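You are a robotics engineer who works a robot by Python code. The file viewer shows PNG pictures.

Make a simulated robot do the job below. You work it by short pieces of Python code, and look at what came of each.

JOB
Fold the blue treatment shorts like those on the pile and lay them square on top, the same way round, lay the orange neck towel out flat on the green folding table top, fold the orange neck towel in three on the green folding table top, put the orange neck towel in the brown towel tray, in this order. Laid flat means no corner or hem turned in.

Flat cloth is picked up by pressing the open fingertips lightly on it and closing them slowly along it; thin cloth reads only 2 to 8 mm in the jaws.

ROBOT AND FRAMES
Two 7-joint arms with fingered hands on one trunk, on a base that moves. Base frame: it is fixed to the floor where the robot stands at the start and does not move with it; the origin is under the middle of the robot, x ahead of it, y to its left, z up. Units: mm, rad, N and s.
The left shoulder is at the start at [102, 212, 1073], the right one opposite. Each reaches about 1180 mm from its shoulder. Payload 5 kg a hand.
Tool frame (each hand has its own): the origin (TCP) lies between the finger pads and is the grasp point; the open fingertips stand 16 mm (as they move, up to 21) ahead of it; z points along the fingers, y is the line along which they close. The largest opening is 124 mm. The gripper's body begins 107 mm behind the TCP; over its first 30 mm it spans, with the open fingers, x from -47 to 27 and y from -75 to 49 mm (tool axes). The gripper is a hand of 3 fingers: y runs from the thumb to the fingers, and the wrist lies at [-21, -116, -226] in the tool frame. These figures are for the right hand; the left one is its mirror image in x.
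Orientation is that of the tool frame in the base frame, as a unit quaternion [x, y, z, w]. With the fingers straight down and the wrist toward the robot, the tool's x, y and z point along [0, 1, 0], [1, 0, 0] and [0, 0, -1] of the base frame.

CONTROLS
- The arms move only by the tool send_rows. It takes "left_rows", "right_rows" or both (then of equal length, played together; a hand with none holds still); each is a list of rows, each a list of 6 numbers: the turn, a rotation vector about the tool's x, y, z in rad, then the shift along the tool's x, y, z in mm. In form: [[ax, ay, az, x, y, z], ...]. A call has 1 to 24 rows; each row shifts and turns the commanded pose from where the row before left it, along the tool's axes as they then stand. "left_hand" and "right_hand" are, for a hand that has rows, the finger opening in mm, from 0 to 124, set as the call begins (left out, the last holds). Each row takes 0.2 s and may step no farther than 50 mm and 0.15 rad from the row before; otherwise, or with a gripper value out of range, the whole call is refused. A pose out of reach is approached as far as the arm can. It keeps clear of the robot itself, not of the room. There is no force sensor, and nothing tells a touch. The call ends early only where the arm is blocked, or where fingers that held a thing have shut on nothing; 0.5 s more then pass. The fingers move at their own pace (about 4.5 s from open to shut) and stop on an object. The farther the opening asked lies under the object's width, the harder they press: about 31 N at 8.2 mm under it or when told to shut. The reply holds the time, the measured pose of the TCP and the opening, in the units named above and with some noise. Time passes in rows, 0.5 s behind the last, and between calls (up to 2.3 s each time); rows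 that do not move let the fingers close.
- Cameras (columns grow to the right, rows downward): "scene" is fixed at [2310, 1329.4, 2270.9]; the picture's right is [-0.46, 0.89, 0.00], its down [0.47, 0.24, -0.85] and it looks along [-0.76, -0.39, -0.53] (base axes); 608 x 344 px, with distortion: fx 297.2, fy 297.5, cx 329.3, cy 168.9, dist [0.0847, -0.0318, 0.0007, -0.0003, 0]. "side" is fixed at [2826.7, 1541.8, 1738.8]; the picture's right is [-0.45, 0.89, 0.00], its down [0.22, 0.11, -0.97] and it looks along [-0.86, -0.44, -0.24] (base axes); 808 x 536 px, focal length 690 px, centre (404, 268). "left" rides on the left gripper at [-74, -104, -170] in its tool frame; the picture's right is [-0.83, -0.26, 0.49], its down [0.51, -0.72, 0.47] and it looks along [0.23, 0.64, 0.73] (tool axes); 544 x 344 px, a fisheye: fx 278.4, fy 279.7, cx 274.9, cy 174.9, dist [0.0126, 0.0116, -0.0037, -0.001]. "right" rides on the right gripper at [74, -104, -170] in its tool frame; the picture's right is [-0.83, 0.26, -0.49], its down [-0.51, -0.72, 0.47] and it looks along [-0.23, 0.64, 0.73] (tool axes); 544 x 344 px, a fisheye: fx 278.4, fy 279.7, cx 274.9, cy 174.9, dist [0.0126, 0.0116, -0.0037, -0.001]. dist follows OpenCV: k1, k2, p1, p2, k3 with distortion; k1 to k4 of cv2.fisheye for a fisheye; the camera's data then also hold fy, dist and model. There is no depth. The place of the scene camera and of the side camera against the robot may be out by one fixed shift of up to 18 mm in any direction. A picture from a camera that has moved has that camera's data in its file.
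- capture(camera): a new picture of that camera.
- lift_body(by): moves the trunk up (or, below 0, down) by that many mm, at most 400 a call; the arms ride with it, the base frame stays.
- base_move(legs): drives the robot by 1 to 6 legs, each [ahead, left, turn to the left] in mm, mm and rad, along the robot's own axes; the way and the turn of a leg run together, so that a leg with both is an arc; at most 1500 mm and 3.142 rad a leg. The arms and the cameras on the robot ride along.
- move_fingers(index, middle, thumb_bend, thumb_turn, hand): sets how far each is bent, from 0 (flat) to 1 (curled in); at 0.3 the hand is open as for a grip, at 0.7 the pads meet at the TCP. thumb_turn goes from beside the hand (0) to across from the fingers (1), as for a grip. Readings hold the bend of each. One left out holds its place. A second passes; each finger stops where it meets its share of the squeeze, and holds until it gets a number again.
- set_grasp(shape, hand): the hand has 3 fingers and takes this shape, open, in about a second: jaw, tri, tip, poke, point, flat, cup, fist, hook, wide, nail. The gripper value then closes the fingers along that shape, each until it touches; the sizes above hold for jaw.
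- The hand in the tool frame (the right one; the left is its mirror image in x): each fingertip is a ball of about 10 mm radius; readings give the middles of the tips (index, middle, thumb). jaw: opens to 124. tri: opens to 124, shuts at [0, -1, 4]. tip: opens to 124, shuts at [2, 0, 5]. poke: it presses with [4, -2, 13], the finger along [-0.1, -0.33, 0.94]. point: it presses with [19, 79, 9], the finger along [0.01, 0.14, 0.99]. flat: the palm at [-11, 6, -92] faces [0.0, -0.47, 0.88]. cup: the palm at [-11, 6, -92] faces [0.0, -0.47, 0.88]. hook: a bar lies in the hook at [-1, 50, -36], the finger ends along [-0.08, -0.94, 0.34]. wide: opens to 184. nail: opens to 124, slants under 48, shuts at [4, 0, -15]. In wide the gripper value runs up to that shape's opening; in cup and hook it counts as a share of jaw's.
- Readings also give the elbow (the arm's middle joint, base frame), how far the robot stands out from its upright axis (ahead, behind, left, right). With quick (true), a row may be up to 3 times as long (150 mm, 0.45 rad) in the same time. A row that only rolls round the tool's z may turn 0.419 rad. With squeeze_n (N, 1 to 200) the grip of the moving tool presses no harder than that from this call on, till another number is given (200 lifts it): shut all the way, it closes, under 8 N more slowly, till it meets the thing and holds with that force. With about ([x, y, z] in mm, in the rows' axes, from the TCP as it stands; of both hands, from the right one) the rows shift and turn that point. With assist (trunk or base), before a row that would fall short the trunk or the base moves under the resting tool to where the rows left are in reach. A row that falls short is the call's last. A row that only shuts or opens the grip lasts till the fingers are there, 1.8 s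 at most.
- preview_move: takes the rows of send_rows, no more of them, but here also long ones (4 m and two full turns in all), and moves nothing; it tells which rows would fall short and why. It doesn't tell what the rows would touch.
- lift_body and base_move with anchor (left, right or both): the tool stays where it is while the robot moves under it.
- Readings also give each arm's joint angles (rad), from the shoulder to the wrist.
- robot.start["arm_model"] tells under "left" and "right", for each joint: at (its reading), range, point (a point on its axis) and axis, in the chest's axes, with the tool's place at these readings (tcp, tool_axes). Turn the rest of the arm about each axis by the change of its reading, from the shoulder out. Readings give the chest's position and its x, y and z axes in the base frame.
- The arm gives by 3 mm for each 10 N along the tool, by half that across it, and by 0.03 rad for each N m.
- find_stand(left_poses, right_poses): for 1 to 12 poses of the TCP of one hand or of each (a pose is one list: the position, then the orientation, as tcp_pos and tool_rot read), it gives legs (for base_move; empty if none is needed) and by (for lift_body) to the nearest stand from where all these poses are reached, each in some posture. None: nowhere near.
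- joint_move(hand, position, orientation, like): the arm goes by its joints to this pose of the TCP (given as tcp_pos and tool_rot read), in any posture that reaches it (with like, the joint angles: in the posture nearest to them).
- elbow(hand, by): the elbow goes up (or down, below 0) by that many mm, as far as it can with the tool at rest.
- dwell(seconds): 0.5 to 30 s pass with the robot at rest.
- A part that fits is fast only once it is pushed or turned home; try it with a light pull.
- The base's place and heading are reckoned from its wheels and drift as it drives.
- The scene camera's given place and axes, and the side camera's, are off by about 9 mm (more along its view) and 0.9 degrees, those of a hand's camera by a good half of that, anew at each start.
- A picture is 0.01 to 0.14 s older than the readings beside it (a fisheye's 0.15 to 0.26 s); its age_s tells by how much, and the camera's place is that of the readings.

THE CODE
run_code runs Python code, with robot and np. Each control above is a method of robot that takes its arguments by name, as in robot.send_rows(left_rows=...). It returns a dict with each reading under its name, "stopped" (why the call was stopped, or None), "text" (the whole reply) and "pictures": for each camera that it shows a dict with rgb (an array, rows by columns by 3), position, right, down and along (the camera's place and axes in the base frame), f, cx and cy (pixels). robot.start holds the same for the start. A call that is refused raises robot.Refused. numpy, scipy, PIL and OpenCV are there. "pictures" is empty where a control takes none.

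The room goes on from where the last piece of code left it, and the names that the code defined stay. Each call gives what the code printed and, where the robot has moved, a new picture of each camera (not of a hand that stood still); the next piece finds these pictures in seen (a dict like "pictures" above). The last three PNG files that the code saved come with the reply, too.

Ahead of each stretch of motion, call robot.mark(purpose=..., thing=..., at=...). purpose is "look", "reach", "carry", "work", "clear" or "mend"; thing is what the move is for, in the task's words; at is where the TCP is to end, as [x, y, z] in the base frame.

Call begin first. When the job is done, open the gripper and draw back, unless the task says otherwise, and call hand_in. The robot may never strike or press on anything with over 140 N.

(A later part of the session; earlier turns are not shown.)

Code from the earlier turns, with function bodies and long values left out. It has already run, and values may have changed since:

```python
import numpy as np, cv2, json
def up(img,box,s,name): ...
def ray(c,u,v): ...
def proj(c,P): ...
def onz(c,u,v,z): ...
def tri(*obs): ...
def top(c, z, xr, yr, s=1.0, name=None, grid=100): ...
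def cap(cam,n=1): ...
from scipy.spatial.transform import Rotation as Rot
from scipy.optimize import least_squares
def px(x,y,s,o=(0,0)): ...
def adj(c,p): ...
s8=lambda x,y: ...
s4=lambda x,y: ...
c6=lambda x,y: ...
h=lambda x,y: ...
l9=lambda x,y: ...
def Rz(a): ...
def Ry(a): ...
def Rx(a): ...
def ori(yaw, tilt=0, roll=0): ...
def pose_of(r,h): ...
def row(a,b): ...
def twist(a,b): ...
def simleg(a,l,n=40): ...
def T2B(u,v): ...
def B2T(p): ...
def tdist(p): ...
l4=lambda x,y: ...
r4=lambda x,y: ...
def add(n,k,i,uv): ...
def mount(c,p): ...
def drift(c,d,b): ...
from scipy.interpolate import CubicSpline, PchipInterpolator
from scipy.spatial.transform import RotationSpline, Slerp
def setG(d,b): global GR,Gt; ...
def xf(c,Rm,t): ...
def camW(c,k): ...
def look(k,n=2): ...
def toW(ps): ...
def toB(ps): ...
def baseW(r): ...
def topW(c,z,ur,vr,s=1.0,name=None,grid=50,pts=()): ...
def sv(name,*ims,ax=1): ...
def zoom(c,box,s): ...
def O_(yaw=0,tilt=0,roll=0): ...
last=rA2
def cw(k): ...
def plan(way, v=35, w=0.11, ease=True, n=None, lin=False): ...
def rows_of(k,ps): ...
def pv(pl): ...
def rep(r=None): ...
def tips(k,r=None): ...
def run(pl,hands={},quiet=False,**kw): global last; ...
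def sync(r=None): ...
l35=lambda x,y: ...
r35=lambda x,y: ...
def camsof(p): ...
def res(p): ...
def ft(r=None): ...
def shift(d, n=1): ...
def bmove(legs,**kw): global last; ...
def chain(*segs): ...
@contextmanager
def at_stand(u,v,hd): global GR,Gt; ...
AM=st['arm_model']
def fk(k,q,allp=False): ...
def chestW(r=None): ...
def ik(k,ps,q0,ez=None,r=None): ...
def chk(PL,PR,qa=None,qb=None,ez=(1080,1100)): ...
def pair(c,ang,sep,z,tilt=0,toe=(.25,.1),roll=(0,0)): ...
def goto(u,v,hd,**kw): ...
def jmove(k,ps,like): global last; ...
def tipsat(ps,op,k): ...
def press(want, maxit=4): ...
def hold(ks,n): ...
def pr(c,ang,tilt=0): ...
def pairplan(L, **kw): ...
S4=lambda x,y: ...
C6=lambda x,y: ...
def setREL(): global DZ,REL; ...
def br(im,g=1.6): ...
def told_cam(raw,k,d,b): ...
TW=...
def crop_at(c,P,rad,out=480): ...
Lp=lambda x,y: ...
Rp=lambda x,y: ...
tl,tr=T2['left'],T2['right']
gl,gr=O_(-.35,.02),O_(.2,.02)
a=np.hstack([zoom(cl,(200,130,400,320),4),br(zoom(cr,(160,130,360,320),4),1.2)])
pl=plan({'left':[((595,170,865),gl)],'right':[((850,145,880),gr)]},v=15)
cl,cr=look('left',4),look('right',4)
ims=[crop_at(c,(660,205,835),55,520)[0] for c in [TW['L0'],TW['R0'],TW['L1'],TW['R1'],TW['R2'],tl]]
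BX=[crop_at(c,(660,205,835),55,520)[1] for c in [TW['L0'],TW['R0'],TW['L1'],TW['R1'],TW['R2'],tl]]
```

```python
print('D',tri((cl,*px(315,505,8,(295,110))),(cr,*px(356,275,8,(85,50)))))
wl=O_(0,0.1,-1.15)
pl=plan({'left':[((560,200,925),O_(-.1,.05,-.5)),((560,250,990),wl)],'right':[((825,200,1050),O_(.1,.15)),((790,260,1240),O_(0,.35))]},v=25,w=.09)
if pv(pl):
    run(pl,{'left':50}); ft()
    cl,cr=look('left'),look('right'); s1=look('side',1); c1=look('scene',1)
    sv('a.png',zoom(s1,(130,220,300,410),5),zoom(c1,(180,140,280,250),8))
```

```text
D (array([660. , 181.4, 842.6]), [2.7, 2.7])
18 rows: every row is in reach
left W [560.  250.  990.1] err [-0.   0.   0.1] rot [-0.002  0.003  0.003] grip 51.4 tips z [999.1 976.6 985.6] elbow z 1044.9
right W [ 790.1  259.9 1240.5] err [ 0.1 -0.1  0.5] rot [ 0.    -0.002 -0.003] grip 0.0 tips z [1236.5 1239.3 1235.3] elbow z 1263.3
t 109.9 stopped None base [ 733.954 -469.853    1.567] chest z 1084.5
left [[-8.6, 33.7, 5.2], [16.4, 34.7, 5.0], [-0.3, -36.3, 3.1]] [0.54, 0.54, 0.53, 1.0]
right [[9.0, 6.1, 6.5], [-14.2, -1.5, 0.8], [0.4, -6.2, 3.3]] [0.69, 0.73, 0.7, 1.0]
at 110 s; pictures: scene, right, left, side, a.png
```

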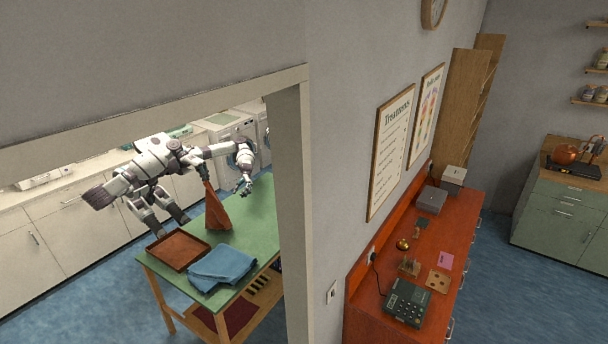

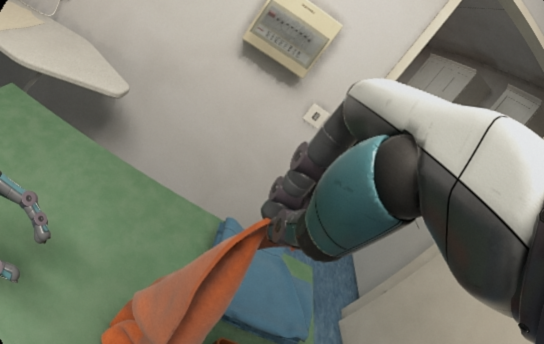

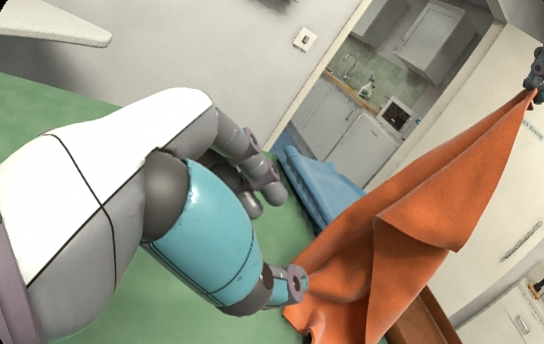

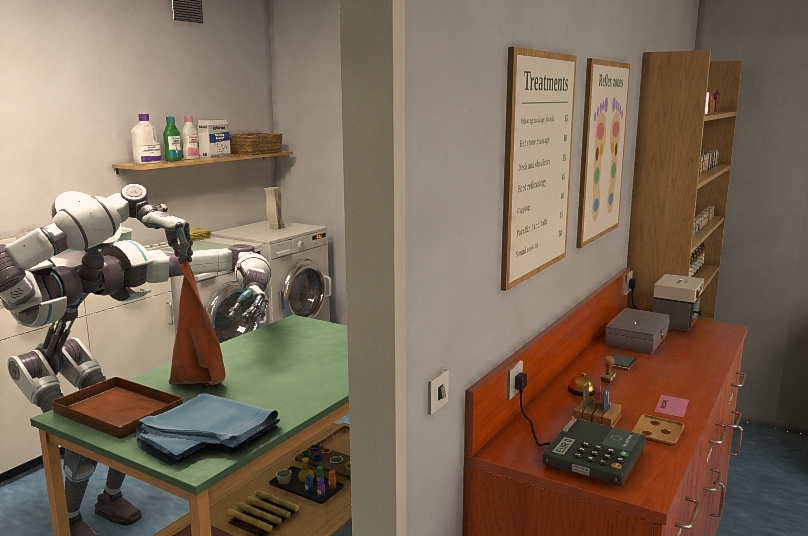

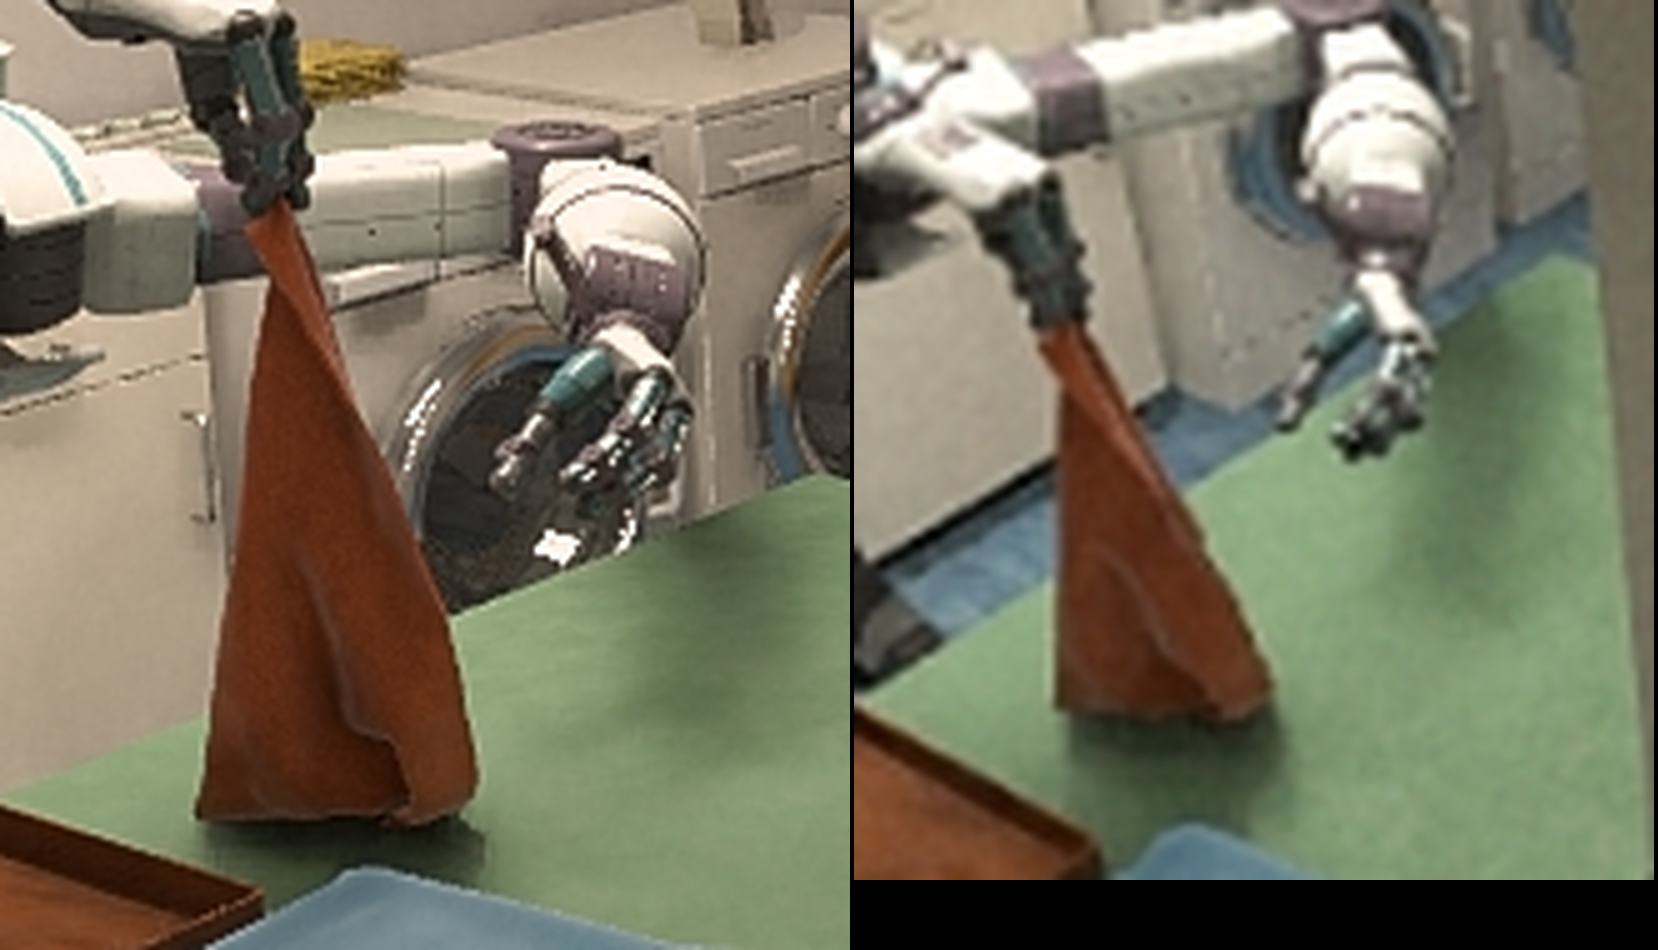

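```python
cl,cr=look('left',4),look('right',4)
sv('a.png',br(zoom(cl,(270,70,544,344),5),1.2)); sv('b.png',br(zoom(cr,(90,190,310,344),7),1.2))
print(cl['position'],cr['position'])
```

```text
[ 437.294  138.291 1111.457] [ 714.33   100.228 1358.932]
at 113 s; pictures: a.png, b.png
```

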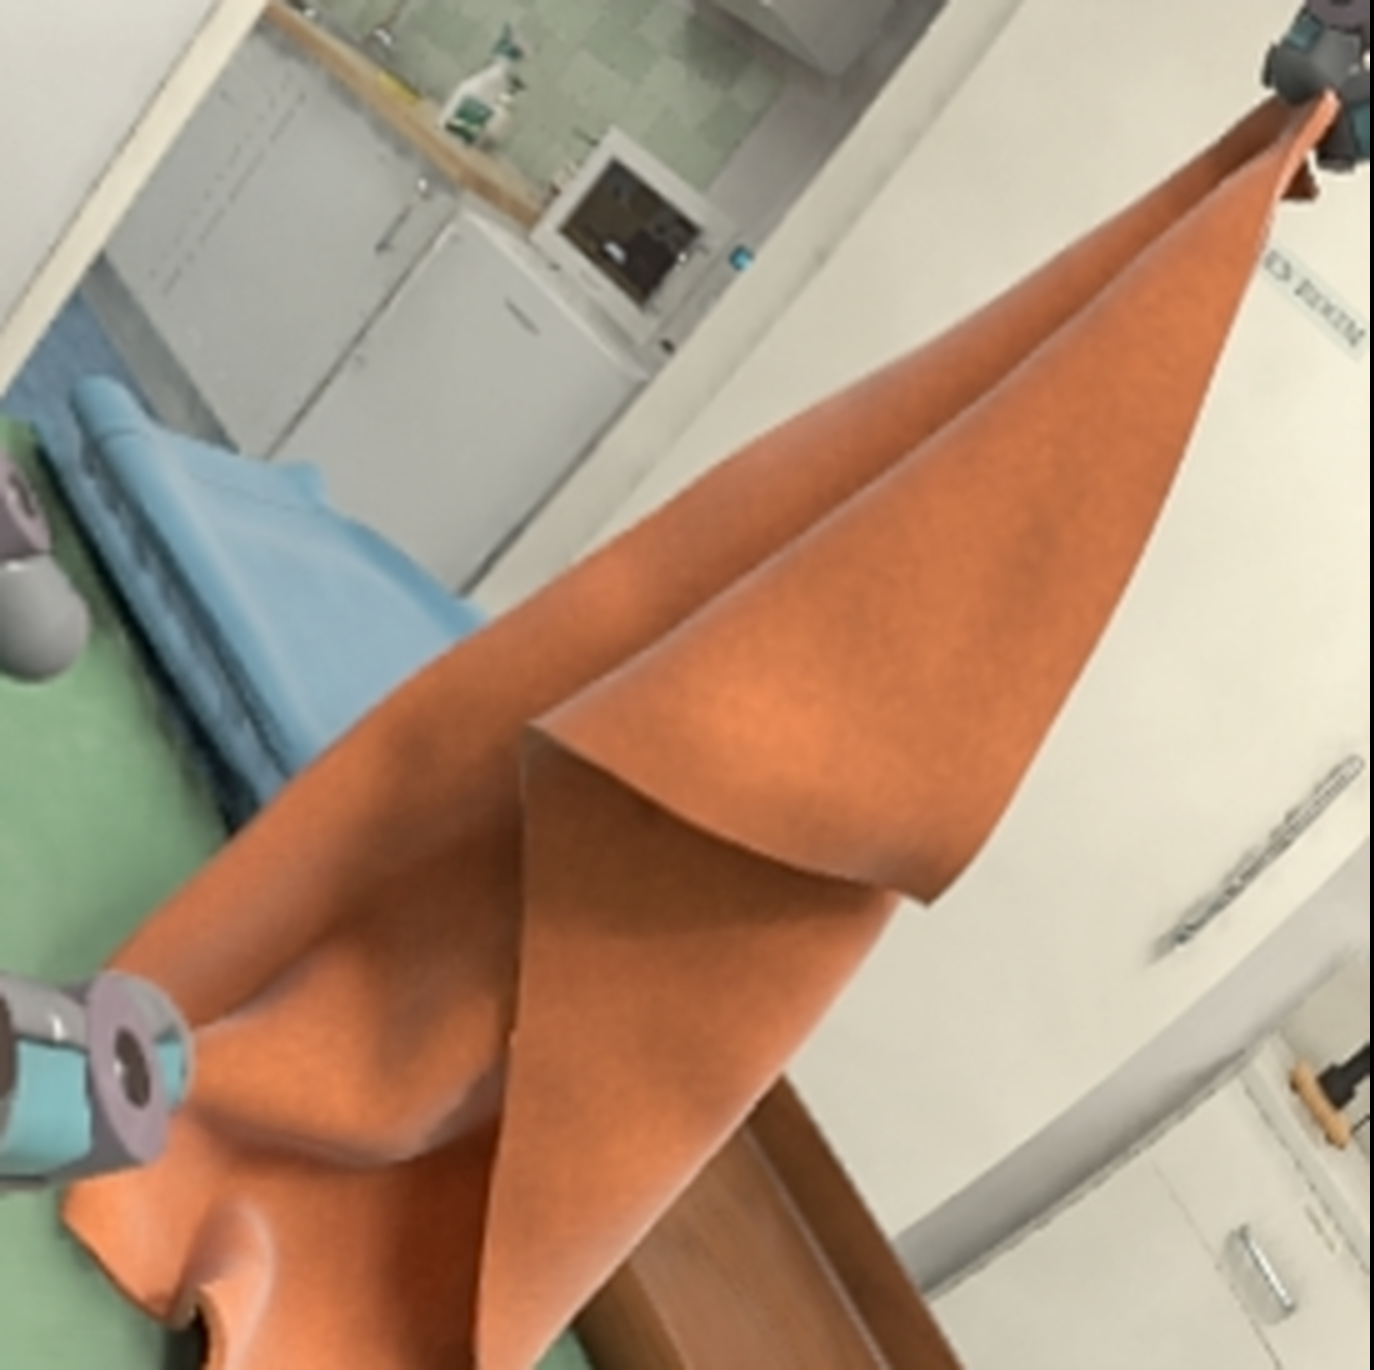

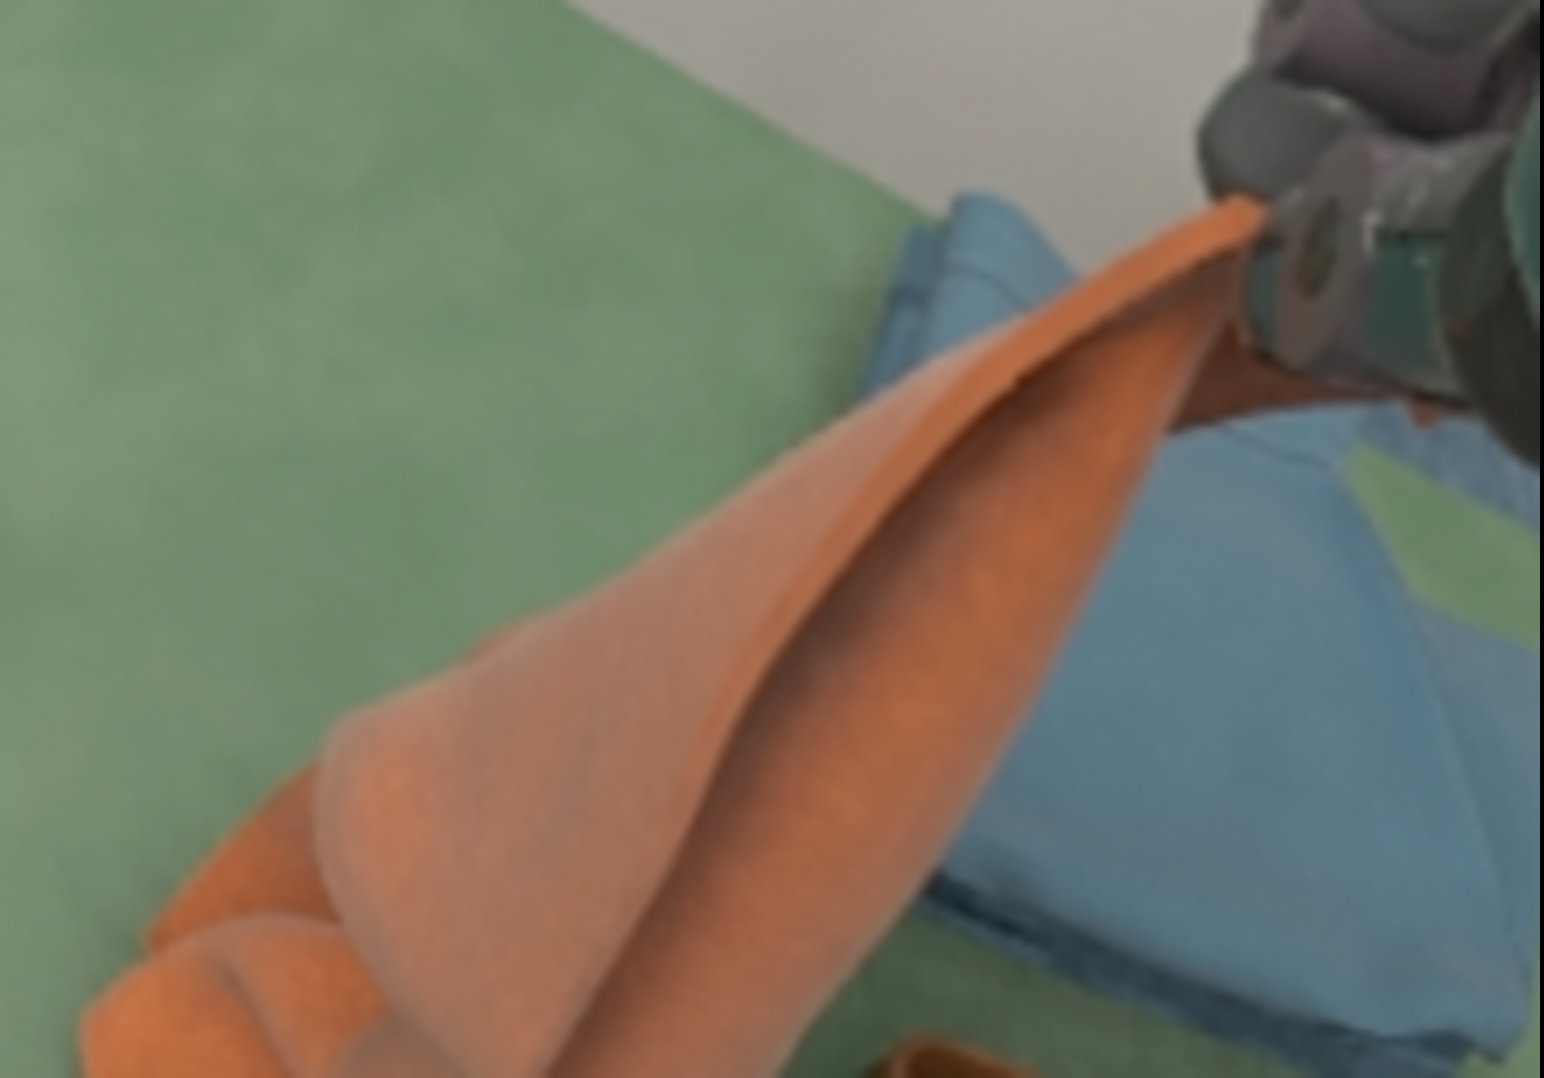

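```python
La=lambda x,y:px(x,y,5,(270,70)); Ra=lambda x,y:px(x,y,7,(90,190))
def dense(P,n=30):
    P=np.array(P,float); t=np.r_[0,np.cumsum(np.linalg.norm(np.diff(P,axis=0),axis=1))]
    return CubicSpline(t,P)(np.linspace(0,t[-1],n))
def match(c1,p1,c2,curve):
    best=min(((tri((c1,*p1),(c2,*q)),q) for q in curve),key=lambda x:x[0][1][0]); return best[0],np.round(best[1])
hemR=dense([Ra(*q) for q in [(1240,215),(1000,370),(830,580),(735,720),(660,890),(548,1078),(470,1200)]],300)
for q in [(1272,215),(1220,360),(1150,540),(1060,720),(990,840),(930,908)]: print('hem',match(cl,La(*q),cr,hemR))
edgR=dense([Ra(*q) for q in [(345,722),(318,780),(325,880),(365,975),(450,1078),(560,1190)]],300)
for q in [(530,725),(600,770),(700,825),(800,865),(890,892),(930,908)]: print('edge',match(cl,La(*q),cr,edgR))
silR=dense([Ra(*q) for q in [(1230,310),(1150,490),(1050,690),(930,880),(800,1050),(720,1160)]],300)
for q in [(895,905),(800,1050)]: print('inner sil',match(cl,La(*q),cr,silR))
```

```text
hem ((array([ 765. ,  246.8, 1202. ]), [0.1, 0.1]), array([229., 246.]))
hem ((array([ 762.7,  235.4, 1167.3]), [0.1, 0.1]), array([205., 277.]))
hem ((array([ 765.6,  222.2, 1126.9]), [0.0, 0.0]), array([187., 308.]))
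hem ((array([ 769.7,  210.5, 1084.5]), [0.1, 0.1]), array([174., 334.]))
hem ((array([ 770.6,  202.1, 1054.4]), [0.0, 0.0]), array([165., 348.]))
hem ((array([ 772.3,  200.2, 1033.2]), [0.0, 0.0]), array([161., 354.]))
edge ((array([722.3, 284. , 994.8]), [3.5, 3.5]), array([139., 293.]))
edge ((array([ 722.4,  266. , 1003.7]), [0.0, 0.0]), array([136., 298.]))
edge ((array([ 730. ,  241.9, 1012.9]), [0.0, 0.0]), array([136., 314.]))
edge ((array([ 744.5,  222.8, 1021.8]), [0.0, 0.0]), array([142., 330.]))
edge ((array([ 765.7,  208.5, 1029.4]), [0.0, 0.0]), array([157., 346.]))
edge ((array([ 778.8,  201.5, 1031.7]), [0.0, 0.0]), array([166., 356.]))
inner sil ((array([ 813.1,  217.1, 1017.1]), [2.2, 2.2]), array([192., 355.]))
inner sil ((array([825.3, 218.5, 971.8]), [15.8, 15.8]), array([192., 355.]))
at 113 s; pictures: none, as the robot has not moved
```

```python
def unit(x): x=np.array(x,float); return x/np.linalg.norm(x)
a_=unit([-0.1,0.25,0.96]); b_=unit([-0.78,0.55,-0.28]); n_=unit(np.cross(a_,b_)); b_=unit(np.cross(n_,a_))
qL=np.array(last['left_joint angles']); qR=np.array(last['right_joint angles']); print(qL,qR)
def frame(y,z): z=unit(z); y=unit(y-z*(y@z)); return np.array([np.cross(y,z),y,z]).T
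for U_,V_ in[(790,260),(850,300),(900,300)]:
  for rot in(-.9,-1.3,-1.7):
    M=Rz(rot); PRr=((U_,V_,1305),M@O_(0,.35)); D=np.array([U_,V_,1305])+M@(np.array([774,201,1032])-[790,260,1240])
    b=ik('right',PRr,qR,1300); out=[]
    for lean in(0,.6):
        z=M@(b_*np.cos(lean)-a_*np.sin(lean)); a=ik('left',(D+M@(a_+b_)*18,frame(M@n_,z)),qL,1050); out.append((a[0].round(2),round(a[1])))
    print(U_,V_,rot,'R',b[0].round(2),round(b[1]),'L',*out)
```

```text
[ 1.986  1.323 -1.36   2.08   1.84  -0.307  0.894] [ 2.695  0.667 -1.36   1.951  1.155 -1.607  1.234]
790 260 -0.9 R [ 2.97  0.36 -1.69  1.59  1.31 -2.01  1.77] 43 L (array([ 1.47, -0.09, -0.77,  2.08, -1.09, -2.01,  1.83]), 0) (array([ 2.88,  0.24, -1.88,  1.83,  1.4 , -2.01,  3.  ]), 38)
790 260 -1.3 R [ 2.97  0.26 -1.84  1.41  1.45 -2.01  2.  ] 114 L (array([ 1.77,  0.35, -1.  ,  2.24, -0.27, -2.01,  2.31]), 0) (array([ 2.61,  0.43, -1.6 ,  2.02,  0.99, -2.01,  2.76]), 0)
790 260 -1.7 R [ 2.97 -0.23 -2.57  0.65  1.94 -2.01  1.81] 157 L (array([ 2.13,  0.71, -1.35,  2.27,  0.18, -1.47,  2.7 ]), 0) (array([ 2.13,  0.49, -1.07,  2.09,  0.6 , -1.92,  2.13]), 0)
850 300 -0.9 R [ 2.97  0.41 -1.74  1.54  1.25 -2.01  1.68] 17 L (array([ 1.54, -0.15, -0.82,  1.89, -1.05, -2.01,  1.95]), 0) (array([ 2.83,  0.1 , -1.88,  1.64,  1.38, -2.01,  3.  ]), 23)
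850 300 -1.3 R [ 2.97  0.29 -1.9   1.32  1.38 -2.01  1.88] 88 L (array([ 2.15,  0.36, -1.39,  2.07,  0.06, -2.01,  2.74]), 0) (array([ 2.55,  0.29, -1.56,  1.84,  0.92, -2.01,  2.7 ]), 0)
850 300 -1.7 R [ 2.97 -0.15 -2.57  0.67  1.87 -2.01  1.77] 121 L (array([ 2.14,  0.56, -1.37,  2.12,  0.15, -1.47,  2.7 ]), 0) (array([ 2.13,  0.35, -1.1 ,  1.93,  0.53, -1.89,  2.11]), 0)
900 300 -0.9 R [ 2.97  0.5  -1.73  1.59  1.22 -2.01  1.64] 12 L (array([ 1.56, -0.24, -0.85,  1.79, -1.09, -2.01,  1.99]), 0) (array([ 2.83, -0.01, -1.89,  1.53,  1.42, -2.01,  3.  ]), 23)
900 300 -1.3 R [ 2.97  0.38 -1.89  1.38  1.32 -2.01  1.84] 85 L (array([ 1.92,  0.19, -1.17,  1.99, -0.23, -2.01,  2.47]), 0) (array([ 2.56,  0.19, -1.58,  1.76,  0.94, -2.01,  2.73]), 0)
900 300 -1.7 R [ 2.97 -0.09 -2.57  0.68  1.82 -2.01  1.74] 121 L (array([ 2.15,  0.45, -1.38,  2.06,  0.13, -1.52,  2.71]), 0) (array([ 2.14,  0.25, -1.11,  1.86,  0.49, -1.91,  2.12]), 0)
at 113 s; pictures: none, as the robot has not moved
```

```python
def margin(k,q):
    rg=np.array(AM[k]['range']); return float(np.min(np.minimum(q-rg[:,0],rg[:,1]-q)))
def ikm(k,ps,q0,ez):
    # prefer to stay 0.12 rad off the limits
    cp,cR=chestW(); tp=cR.T@(np.array(ps[0],float)-cp); tR=cR.T@ps[1]; rg=np.array(AM[k]['range'])
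    def f(q):
        (p_,R_)=fk(k,q); m=np.minimum(q-rg[:,0],rg[:,1]-q)
        return np.r_[p_-tp,300*Rot.from_matrix(R_@tR.T).as_rotvec(),0.5*(q-q0),8*np.maximum(0,.3-m)]
    s=least_squares(f,np.clip(q0,rg[:,0]+1e-3,rg[:,1]-1e-3),bounds=(rg[:,0],rg[:,1]),max_nfev=60); return s.x,np.linalg.norm(s.fun[:6])
res_=[]
for ZR in(1240,1300):
 for U_,V_ in[(680,260),(790,260),(900,260),(790,180),(900,180),(1000,220)]:
  for rot in(-.5,-.9,-1.2):
    M=Rz(rot); best=None
    for tl_,rl in[(.35,0),(0,0),(.6,0),(.2,.4),(.5,.4)]:
        q,e=ikm('right',((U_,V_,ZR),M@O_(0,tl_,rl)),qR,0)
        if e<2 and (best is None or margin('right',q)>best[0]): best=(round(margin('right',q),2),tl_,rl)
    if not best: continue
    D=np.array([U_,V_,ZR])+M@(np.array([774,201,1032])-[790,260,1240]); bl=None
    for lean in(-.4,0,.3,.6):
      for dev in(0,-.4):
        z=Rz(dev)@M@(b_*np.cos(lean)-a_*np.sin(lean)); q,e=ikm('left',(D+M@(a_+b_)*18,frame(Rz(dev)@M@n_,z)),qL,0)
        if e<2 and (bl is None or margin('left',q)>bl[0]): bl=(round(margin('left',q),2),lean,dev,q.round(1))
    print(ZR,U_,V_,rot,'R',best,'L',bl)
```

```text
1240 680 260 -0.5 R (0.26, 0.2, 0.4) L (0.32, -0.4, 0, array([ 1.1, -0. , -0.7,  2. ,  1.5,  1.7, -0.9]))
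1240 680 260 -0.9 R (0.09, 0.2, 0.4) L (0.29, -0.4, 0, array([ 1.2,  0.3, -0.8,  2.2, -1.1, -1.6,  2.3]))
1240 680 260 -1.2 R (0.0, 0.2, 0.4) L (0.24, 0.6, -0.4, array([ 2.4,  0.8, -1.5,  2.3,  0.7, -1.7,  2.4]))
1240 790 260 -0.5 R (0.29, 0.2, 0.4) L (0.3, -0.4, -0.4, array([ 1.2,  0.1, -0.9,  2.1,  1.8,  1.7, -0.8]))
1240 790 260 -0.9 R (0.09, 0.2, 0.4) L (0.3, -0.4, 0, array([ 1.3,  0.1, -0.9,  2.1,  1.9,  1.7, -0.8]))
1240 790 260 -1.2 R (0.0, 0.2, 0.4) L (0.3, -0.4, 0, array([ 1.5,  0.4, -1.1,  2.2,  2.3,  1.7, -0.6]))
1240 900 260 -0.5 R (0.34, 0.5, 0.4) L (0.26, -0.4, -0.4, array([ 1.3, -0.1, -1. ,  1.9,  1.7,  1.7, -0.8]))
1240 900 260 -0.9 R (0.11, 0.2, 0.4) L (0.3, -0.4, -0.4, array([ 1.5,  0.2, -1.2,  2.1,  2.3,  1.7, -0.6]))
1240 900 260 -1.2 R (0.0, 0.2, 0.4) L (0.3, -0.4, 0, array([ 1.5,  0.1, -1.1,  2. ,  2.2,  1.7, -0.6]))
1240 790 180 -0.5 R (0.21, 0.2, 0.4) L (0.26, -0.4, -0.4, array([ 1.1, -0. , -0.9,  2.3,  1.7,  1.6, -1. ]))
1240 790 180 -0.9 R (0.02, 0.2, 0.4) L (0.28, -0.4, 0, array([ 1.1,  0. , -0.9,  2.2,  1.7,  1.7, -0.9]))
1240 900 180 -0.5 R (0.26, 0.2, 0.4) L (0.23, -0.4, -0.4, array([ 1.2, -0.2, -1.1,  2. ,  1.6,  1.7, -0.9]))
1240 900 180 -0.9 R (0.02, 0.2, 0.4) L (0.27, -0.4, -0.4, array([ 1.3,  0.1, -1.1,  2.2,  2.1,  1.7, -0.8]))
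1240 1000 220 -0.5 R (0.3, 0.2, 0.4) L (0.09, -0.4, -0.4, array([ 1.3, -0.3, -1.1,  1.7,  1.6,  1.8, -0.8]))
1240 1000 220 -0.9 R (0.1, 0.2, 0.4) L (0.32, -0.4, -0.4, array([ 1.4, -0.1, -1.2,  2. ,  2.1,  1.7, -0.7]))
1300 680 260 -0.5 R (0.22, 0.2, 0.4) L (0.29, -0.4, 0, array([ 1.3, -0. , -0.7,  2.1, -1.6, -1.7,  2.1]))
1300 680 260 -0.9 R (0.06, 0.2, 0.4) L (0.27, 0, 0, array([ 1.3, -0.1, -0.5,  2.2, -1.1, -1.7,  1.6]))
1300 790 260 -0.5 R (0.24, 0.5, 0.4) L (0.3, -0.4, -0.4, array([ 1.3,  0. , -0.9,  2.1,  1.9,  1.7, -1. ]))
1300 790 260 -0.9 R (0.06, 0.2, 0.4) L (0.3, -0.4, 0, array([ 1.3,  0. , -0.9,  2.1,  1.9,  1.7, -0.9]))
1300 900 260 -0.5 R (0.3, 0.5, 0.4) L (0.22, -0.4, -0.4, array([ 1.4, -0.2, -1. ,  1.9,  1.8,  1.7, -0.9]))
1300 900 260 -0.9 R (0.07, 0.2, 0.4) L (0.3, -0.4, -0.4, array([ 1.5,  0.1, -1.1,  2.1,  2.3,  1.7, -0.7]))
1300 790 180 -0.5 R (0.17, 0.2, 0.4) L (0.23, -0.4, -0.4, array([ 1.2, -0.1, -0.9,  2.3,  1.7,  1.7, -1.1]))
1300 790 180 -0.9 R (0.0, 0.2, 0.4) L (0.26, -0.4, 0, array([ 1.2, -0. , -0.9,  2.3,  1.8,  1.7, -1.1]))
1300 900 180 -0.5 R (0.22, 0.5, 0.4) L (0.18, -0.4, -0.4, array([ 1.3, -0.2, -1. ,  2.1,  1.6,  1.8, -1. ]))
1300 900 180 -0.9 R (0.0, 0.2, 0.4) L (0.25, -0.4, -0.4, array([ 1.4,  0. , -1. ,  2.3,  2.1,  1.7, -0.9]))
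1300 1000 220 -0.5 R (0.3, 0.5, 0.4) L (0.05, -0.4, -0.4, array([ 1.4, -0.3, -1.1,  1.8,  1.7,  1.8, -0.9]))
1300 1000 220 -0.9 R (0.05, 0.2, 0.4) L (0.3, -0.4, -0.4, array([ 1.5, -0.1, -1.1,  2. ,  2.1,  1.7, -0.8]))
at 113 s; pictures: none, as the robot has not moved
```

```python
last=robot.lift_body(by=200,anchor='both'); rep(); print(last['text'])
sync()
qL=np.array(last['left_joint angles']); qR=np.array(last['right_joint angles'])
for U_,V_ in[(760,260),(830,260),(830,320)]:
  for rot in(-1.2,-1.5,-1.75):
    M=Rz(rot); ZR=1300; out=[]
    for tl_,rl in[(.35,0),(.1,0),(.2,.3)]:
        q,e=ikm('right',((U_,V_,ZR),M@O_(0,tl_,rl)),qR,0); out.append((round(margin('right',q),2),round(e)))
    D=np.array([U_,V_,ZR])+M@(np.array([774,201,1032])-[790,260,1240]); o2=[]
    for lean in(0,.3,.6):
        z=M@(b_*np.cos(lean)-a_*np.sin(lean)); q,e=ikm('left',(D+M@(a_+b_)*18,frame(M@n_,z)),qL,0); o2.append((round(margin('left',q),2),round(e)))
    print(U_,V_,rot,'R',out,'L',o2,q.round(1))
```

```text
left W [560.3 249.6 989.8] err [ 0.3 -0.4 -0.2] rot [-0.001 -0.004  0.001] grip 51.4 tips z [998.9 976.3 985.2] elbow z 1136.0
right W [ 790.   260.  1239.4] err [-0.  -0.  -0.6] rot [-0.002 -0.001 -0.002] grip 0.0 tips z [1235.4 1238.1 1234.2] elbow z 1386.1
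t 116.2 stopped None base [ 733.954 -469.853    1.567] chest z 1278.0
time_s: 116.2
left_tcp_pos: [1035.3, -35.7, 989.8]
left_tool_rot: [0.063, 0.835, 0.018, 0.546]
left_grip_width: 51.4
left_shape: jaw
left_bend: [0.54, 0.53, 0.53, 1.0]
left_fingertips: [[-8.6, 33.7, 5.2], [16.4, 34.7, 5.0], [-0.3, -36.3, 3.1]]
left_joint angles: [1.283, 1.162, -1.168, 1.871, 2.276, -0.195, 0.15]
left_elbow: [534.1, -473.9, 1136.0]
right_tcp_pos: [1265.0, -45.3, 1239.4]
right_tool_rot: [0.044, 0.984, 0.173, 0.008]
right_grip_width: 0.0
right_shape: jaw
right_bend: [0.7, 0.73, 0.7, 1.0]
right_fingertips: [[9.0, 6.1, 6.5], [-14.2, -1.5, 0.8], [0.4, -6.2, 3.3]]
right_joint angles: [2.309, 0.721, -1.6, 2.1, 0.878, -1.429, 1.438]
right_elbow: [1683.9, -387.0, 1386.1]
trunk travel left (down, up): [-462.0, 102.0]
robot x, y, heading: [1145.7, -767.5, 1.48]
stands out: [800.0, 260.0, 720.0, 580.0]
chest position: [1151.5, -724.1, 1278.0]
chest axes: [[0.0814, 0.9065, -0.4143], [-0.996, 0.0894, 0.0], [0.0371, 0.4126, 0.9101]]
760 260 -1.2 R [(0.14, 0), (0.19, 0), (0.22, 0)] L [(0.3, 0), (0.29, 0), (0.17, 0)] [ 1.  -0.2 -0.5  2.   2.2  1.8 -1.7]
760 260 -1.5 R [(0.07, 0), (0.15, 0), (0.16, 0)] L [(0.21, 0), (0.23, 0), (0.27, 0)] [ 1.  -0.1 -0.4  2.1  2.6  1.7 -1.8]
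760 260 -1.75 R [(0.0, 0), (0.07, 0), (0.13, 0)] L [(0.0, 7), (0.0, 6), (0.09, 0)] [ 0.9 -0.2 -0.2  2.1  2.8  1.6 -2.1]
830 260 -1.2 R [(0.13, 0), (0.19, 0), (0.22, 0)] L [(0.3, 0), (0.29, 0), (0.13, 0)] [ 1.  -0.3 -0.6  1.9  2.2  1.9 -1.6]
830 260 -1.5 R [(0.08, 0), (0.14, 0), (0.15, 0)] L [(0.29, 0), (0.28, 0), (0.23, 0)] [ 1.  -0.1 -0.5  2.   2.5  1.8 -1.7]
830 260 -1.75 R [(0.0, 0), (0.08, 0), (0.12, 0)] L [(0.03, 0), (0.04, 0), (0.0, 175)] [ 2.5  0.5 -2.6  2.1  2.9  1.   0.4]
830 320 -1.2 R [(0.19, 0), (0.23, 0), (0.27, 0)] L [(0.3, 0), (0.29, 0), (0.16, 0)] [ 1.1 -0.2 -0.5  1.8  2.3  1.9 -1.5]
830 320 -1.5 R [(0.08, 0), (0.17, 0), (0.2, 0)] L [(0.28, 0), (0.28, 0), (0.26, 0)] [ 1.1 -0.1 -0.5  1.9  2.6  1.7 -1.7]
830 320 -1.75 R [(0.0, 0), (0.07, 0), (0.15, 0)] L [(0.0, 1), (0.01, 0), (0.11, 0)] [ 1.  -0.2 -0.3  1.9  2.7  1.5 -2. ]
at 116 s; pictures: scene, side
```

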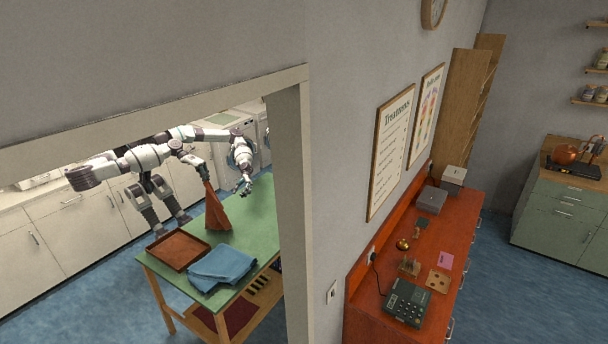

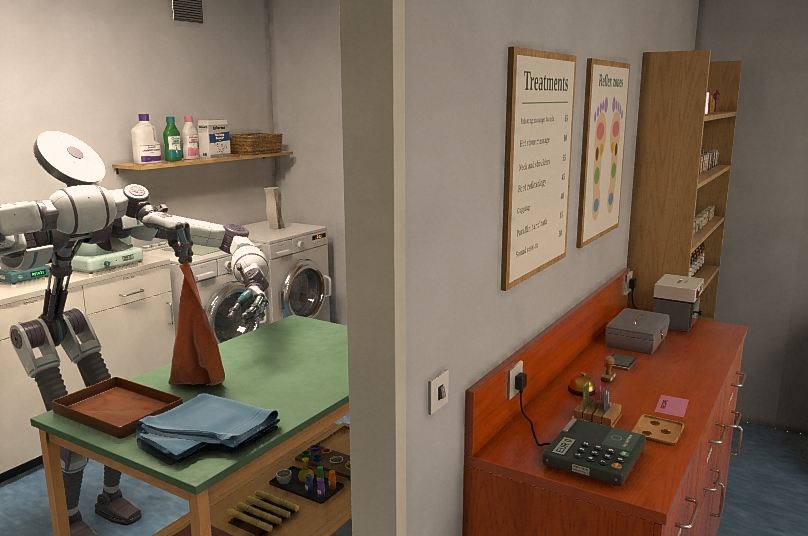

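```python
rot=-1.5; M=Rz(rot); PB=np.array([800,280,1305.])
Dp=PB+M@(np.array([774,201,1032])-[790,260,1240]); lean=.3
zl=M@(b_*np.cos(lean)-a_*np.sin(lean)); RL=frame(M@n_,zl); pre=Dp-zl*120+[-10,0,-20]; print(Dp,pre)
Rmid=Slerp([0,1],Rot.from_matrix([cw('left')[1],RL]))(.3).as_matrix()
pl=plan({'left':[((565,215,1060),Rmid),(pre,RL)],'right':[((793,266,1295),Rz(-.35)@O_(0,.3,.04)),(PB,M@O_(0,.18,.12))]},v=25,w=.08)
q=qL
for ps in pl['left'][::3]+[pl['left'][-1]]:
    q,e,pts=ik('left',ps,q,1150); print(q.round(2),round(e),end=' ; ')
if pv(pl):
    run(pl); ft(); print(last['left_joint angles'],last['right_joint angles'])
    cl,cr=look('left'),look('right'); s1=look('side',1); c1=look('scene',1)
    sv('a.png',zoom(s1,(130,200,300,410),5),zoom(c1,(180,130,280,250),8))
```

```text
[ 740.016  291.786 1097.   ] [ 680.178  200.939 1137.523]
[ 1.34  1.19 -1.24  1.91  2.2  -0.14  0.26] 0 ; [ 1.99  1.27 -1.94  2.13  2.86  0.25 -0.21] 0 ; [ 2.46  1.17 -2.44  2.27  2.86  0.56 -0.02] 0 ; [ 2.57  1.06 -2.57  2.34  2.86  0.83  0.1 ] 17 ; [ 2.54  0.96 -2.57  2.4   2.86  1.08  0.17] 45 ; [ 0.68 -0.4  -0.03  2.45  2.86  1.42 -2.29] 17 ; [ 0.64 -0.4  -0.18  2.42  2.66  1.38 -2.15] 0 ; [ 0.63 -0.4  -0.24  2.41  2.55  1.37 -2.08] 0 ; 21 rows: every row is in reach
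left W [ 680.6  200.1 1138.5] err [ 0.4 -0.8  1. ] rot [ 0.003  0.006 -0.003] grip 51.1 tips z [1148.2 1127.  1131.8] elbow z 870.1
right W [ 799.4  279.  1306.5] err [-0.6 -1.   1.5] rot [ 0.001 -0.004  0.002] grip 0.0 tips z [1302.5 1303.7 1303.6] elbow z 1562.9
t 123.5 stopped None base [ 733.954 -469.853    1.567] chest z 1277.5
left [[-8.6, 33.7, 5.2], [16.4, 33.6, 5.0], [-0.3, -36.3, 3.1]] [0.54, 0.54, 0.53, 1.0]
right [[9.3, 6.1, 6.4], [-13.8, -0.4, 1.1], [-1.3, -4.8, 1.9]] [0.7, 0.73, 0.7, 1.0]
[0.92, 0.251, -0.588, 2.407, -0.374, -1.737, 1.728] [2.7, 0.188, -2.072, 1.461, 1.714, -1.986, 2.473]
at 124 s; pictures: scene, right, left, side, a.png
```

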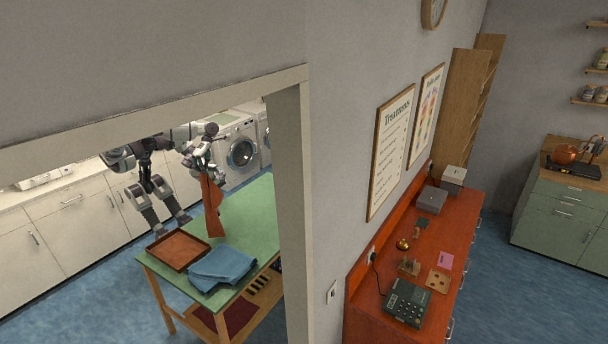

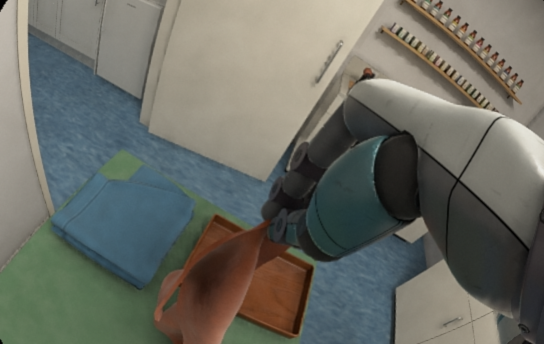

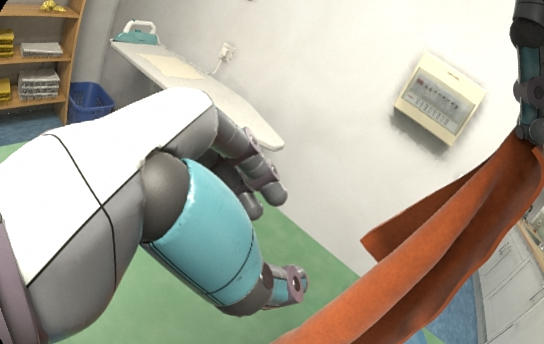

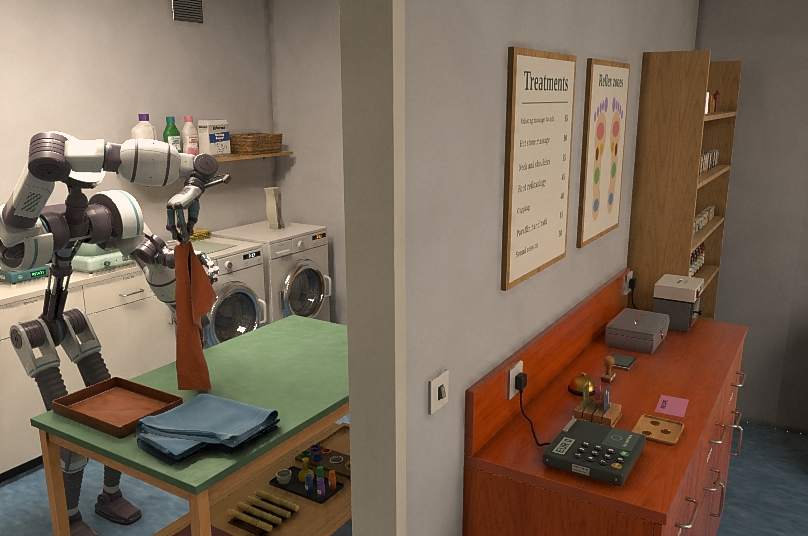

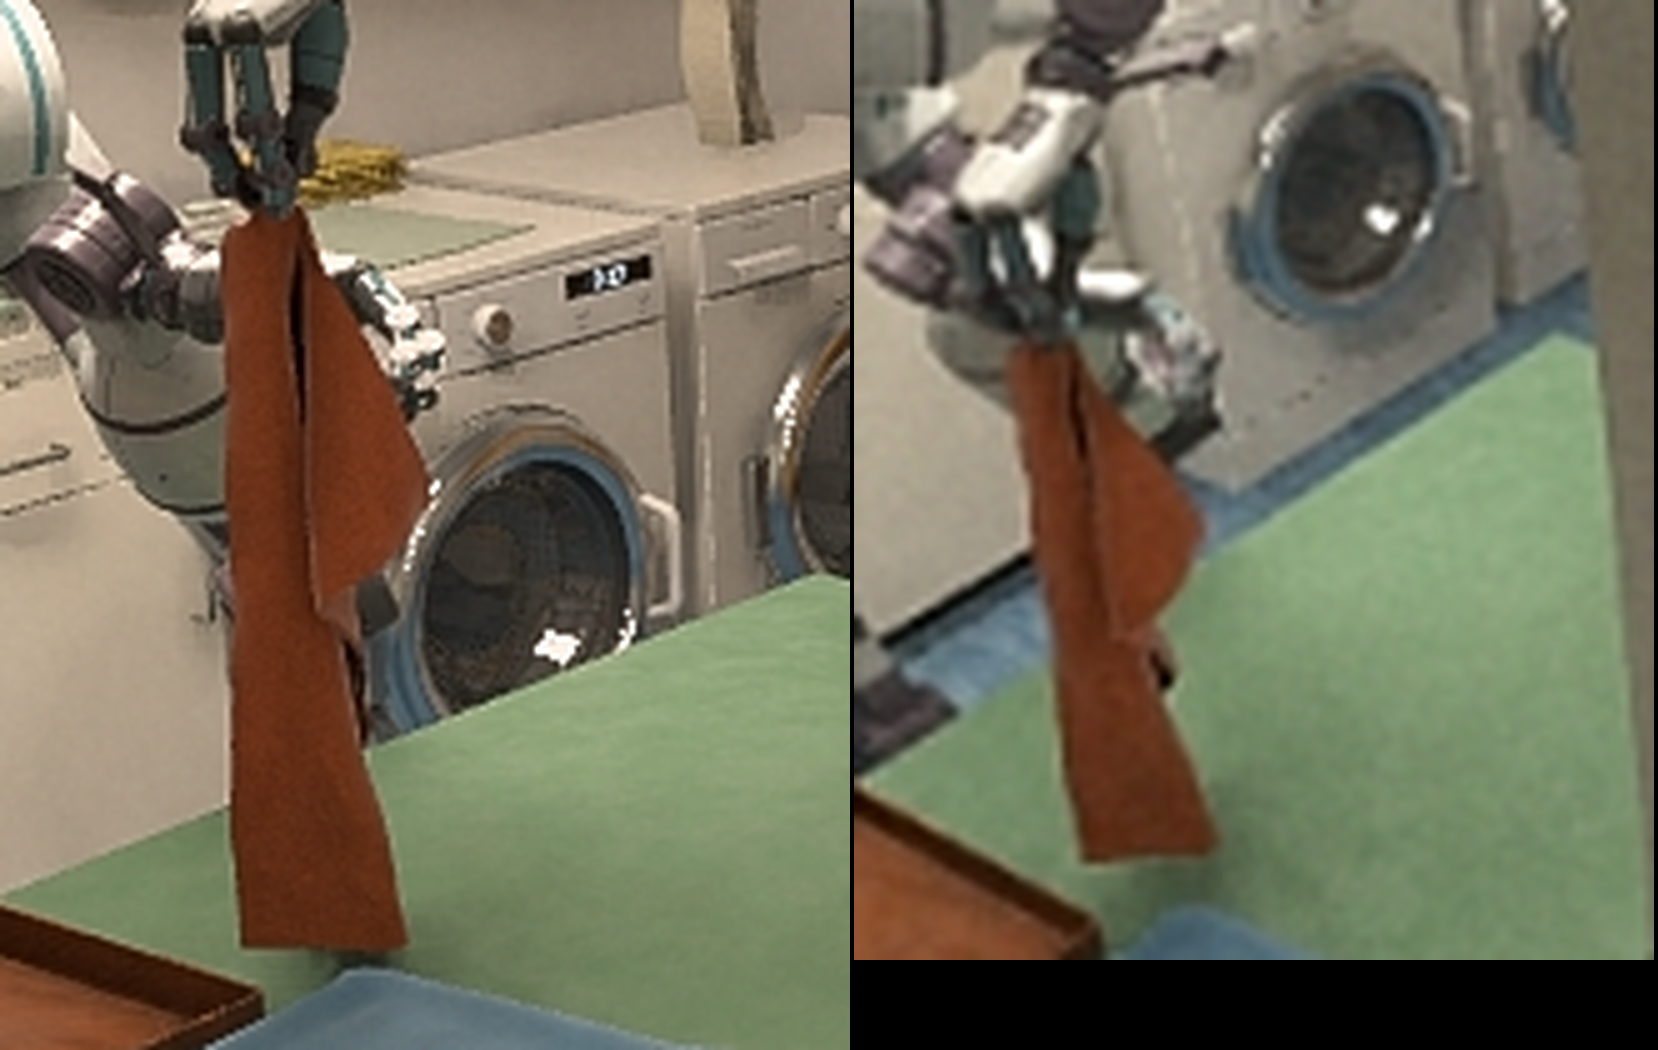

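```python
cl,cr=look('left',3),look('right',3); s1=look('side',3); c1=look('scene',3)
sv('a.png',br(zoom(s1,(165,230,230,400),7),1.3),br(zoom(c1,(195,165,235,245),14),1.3))
sv('b.png',br(zoom(cr,(130,200,310,344),7),1.3)); sv('c.png',br(zoom(cl,(270,110,544,344),4.5),1.3))
```

```text
at 126 s; pictures: a.png, b.png, c.png
```

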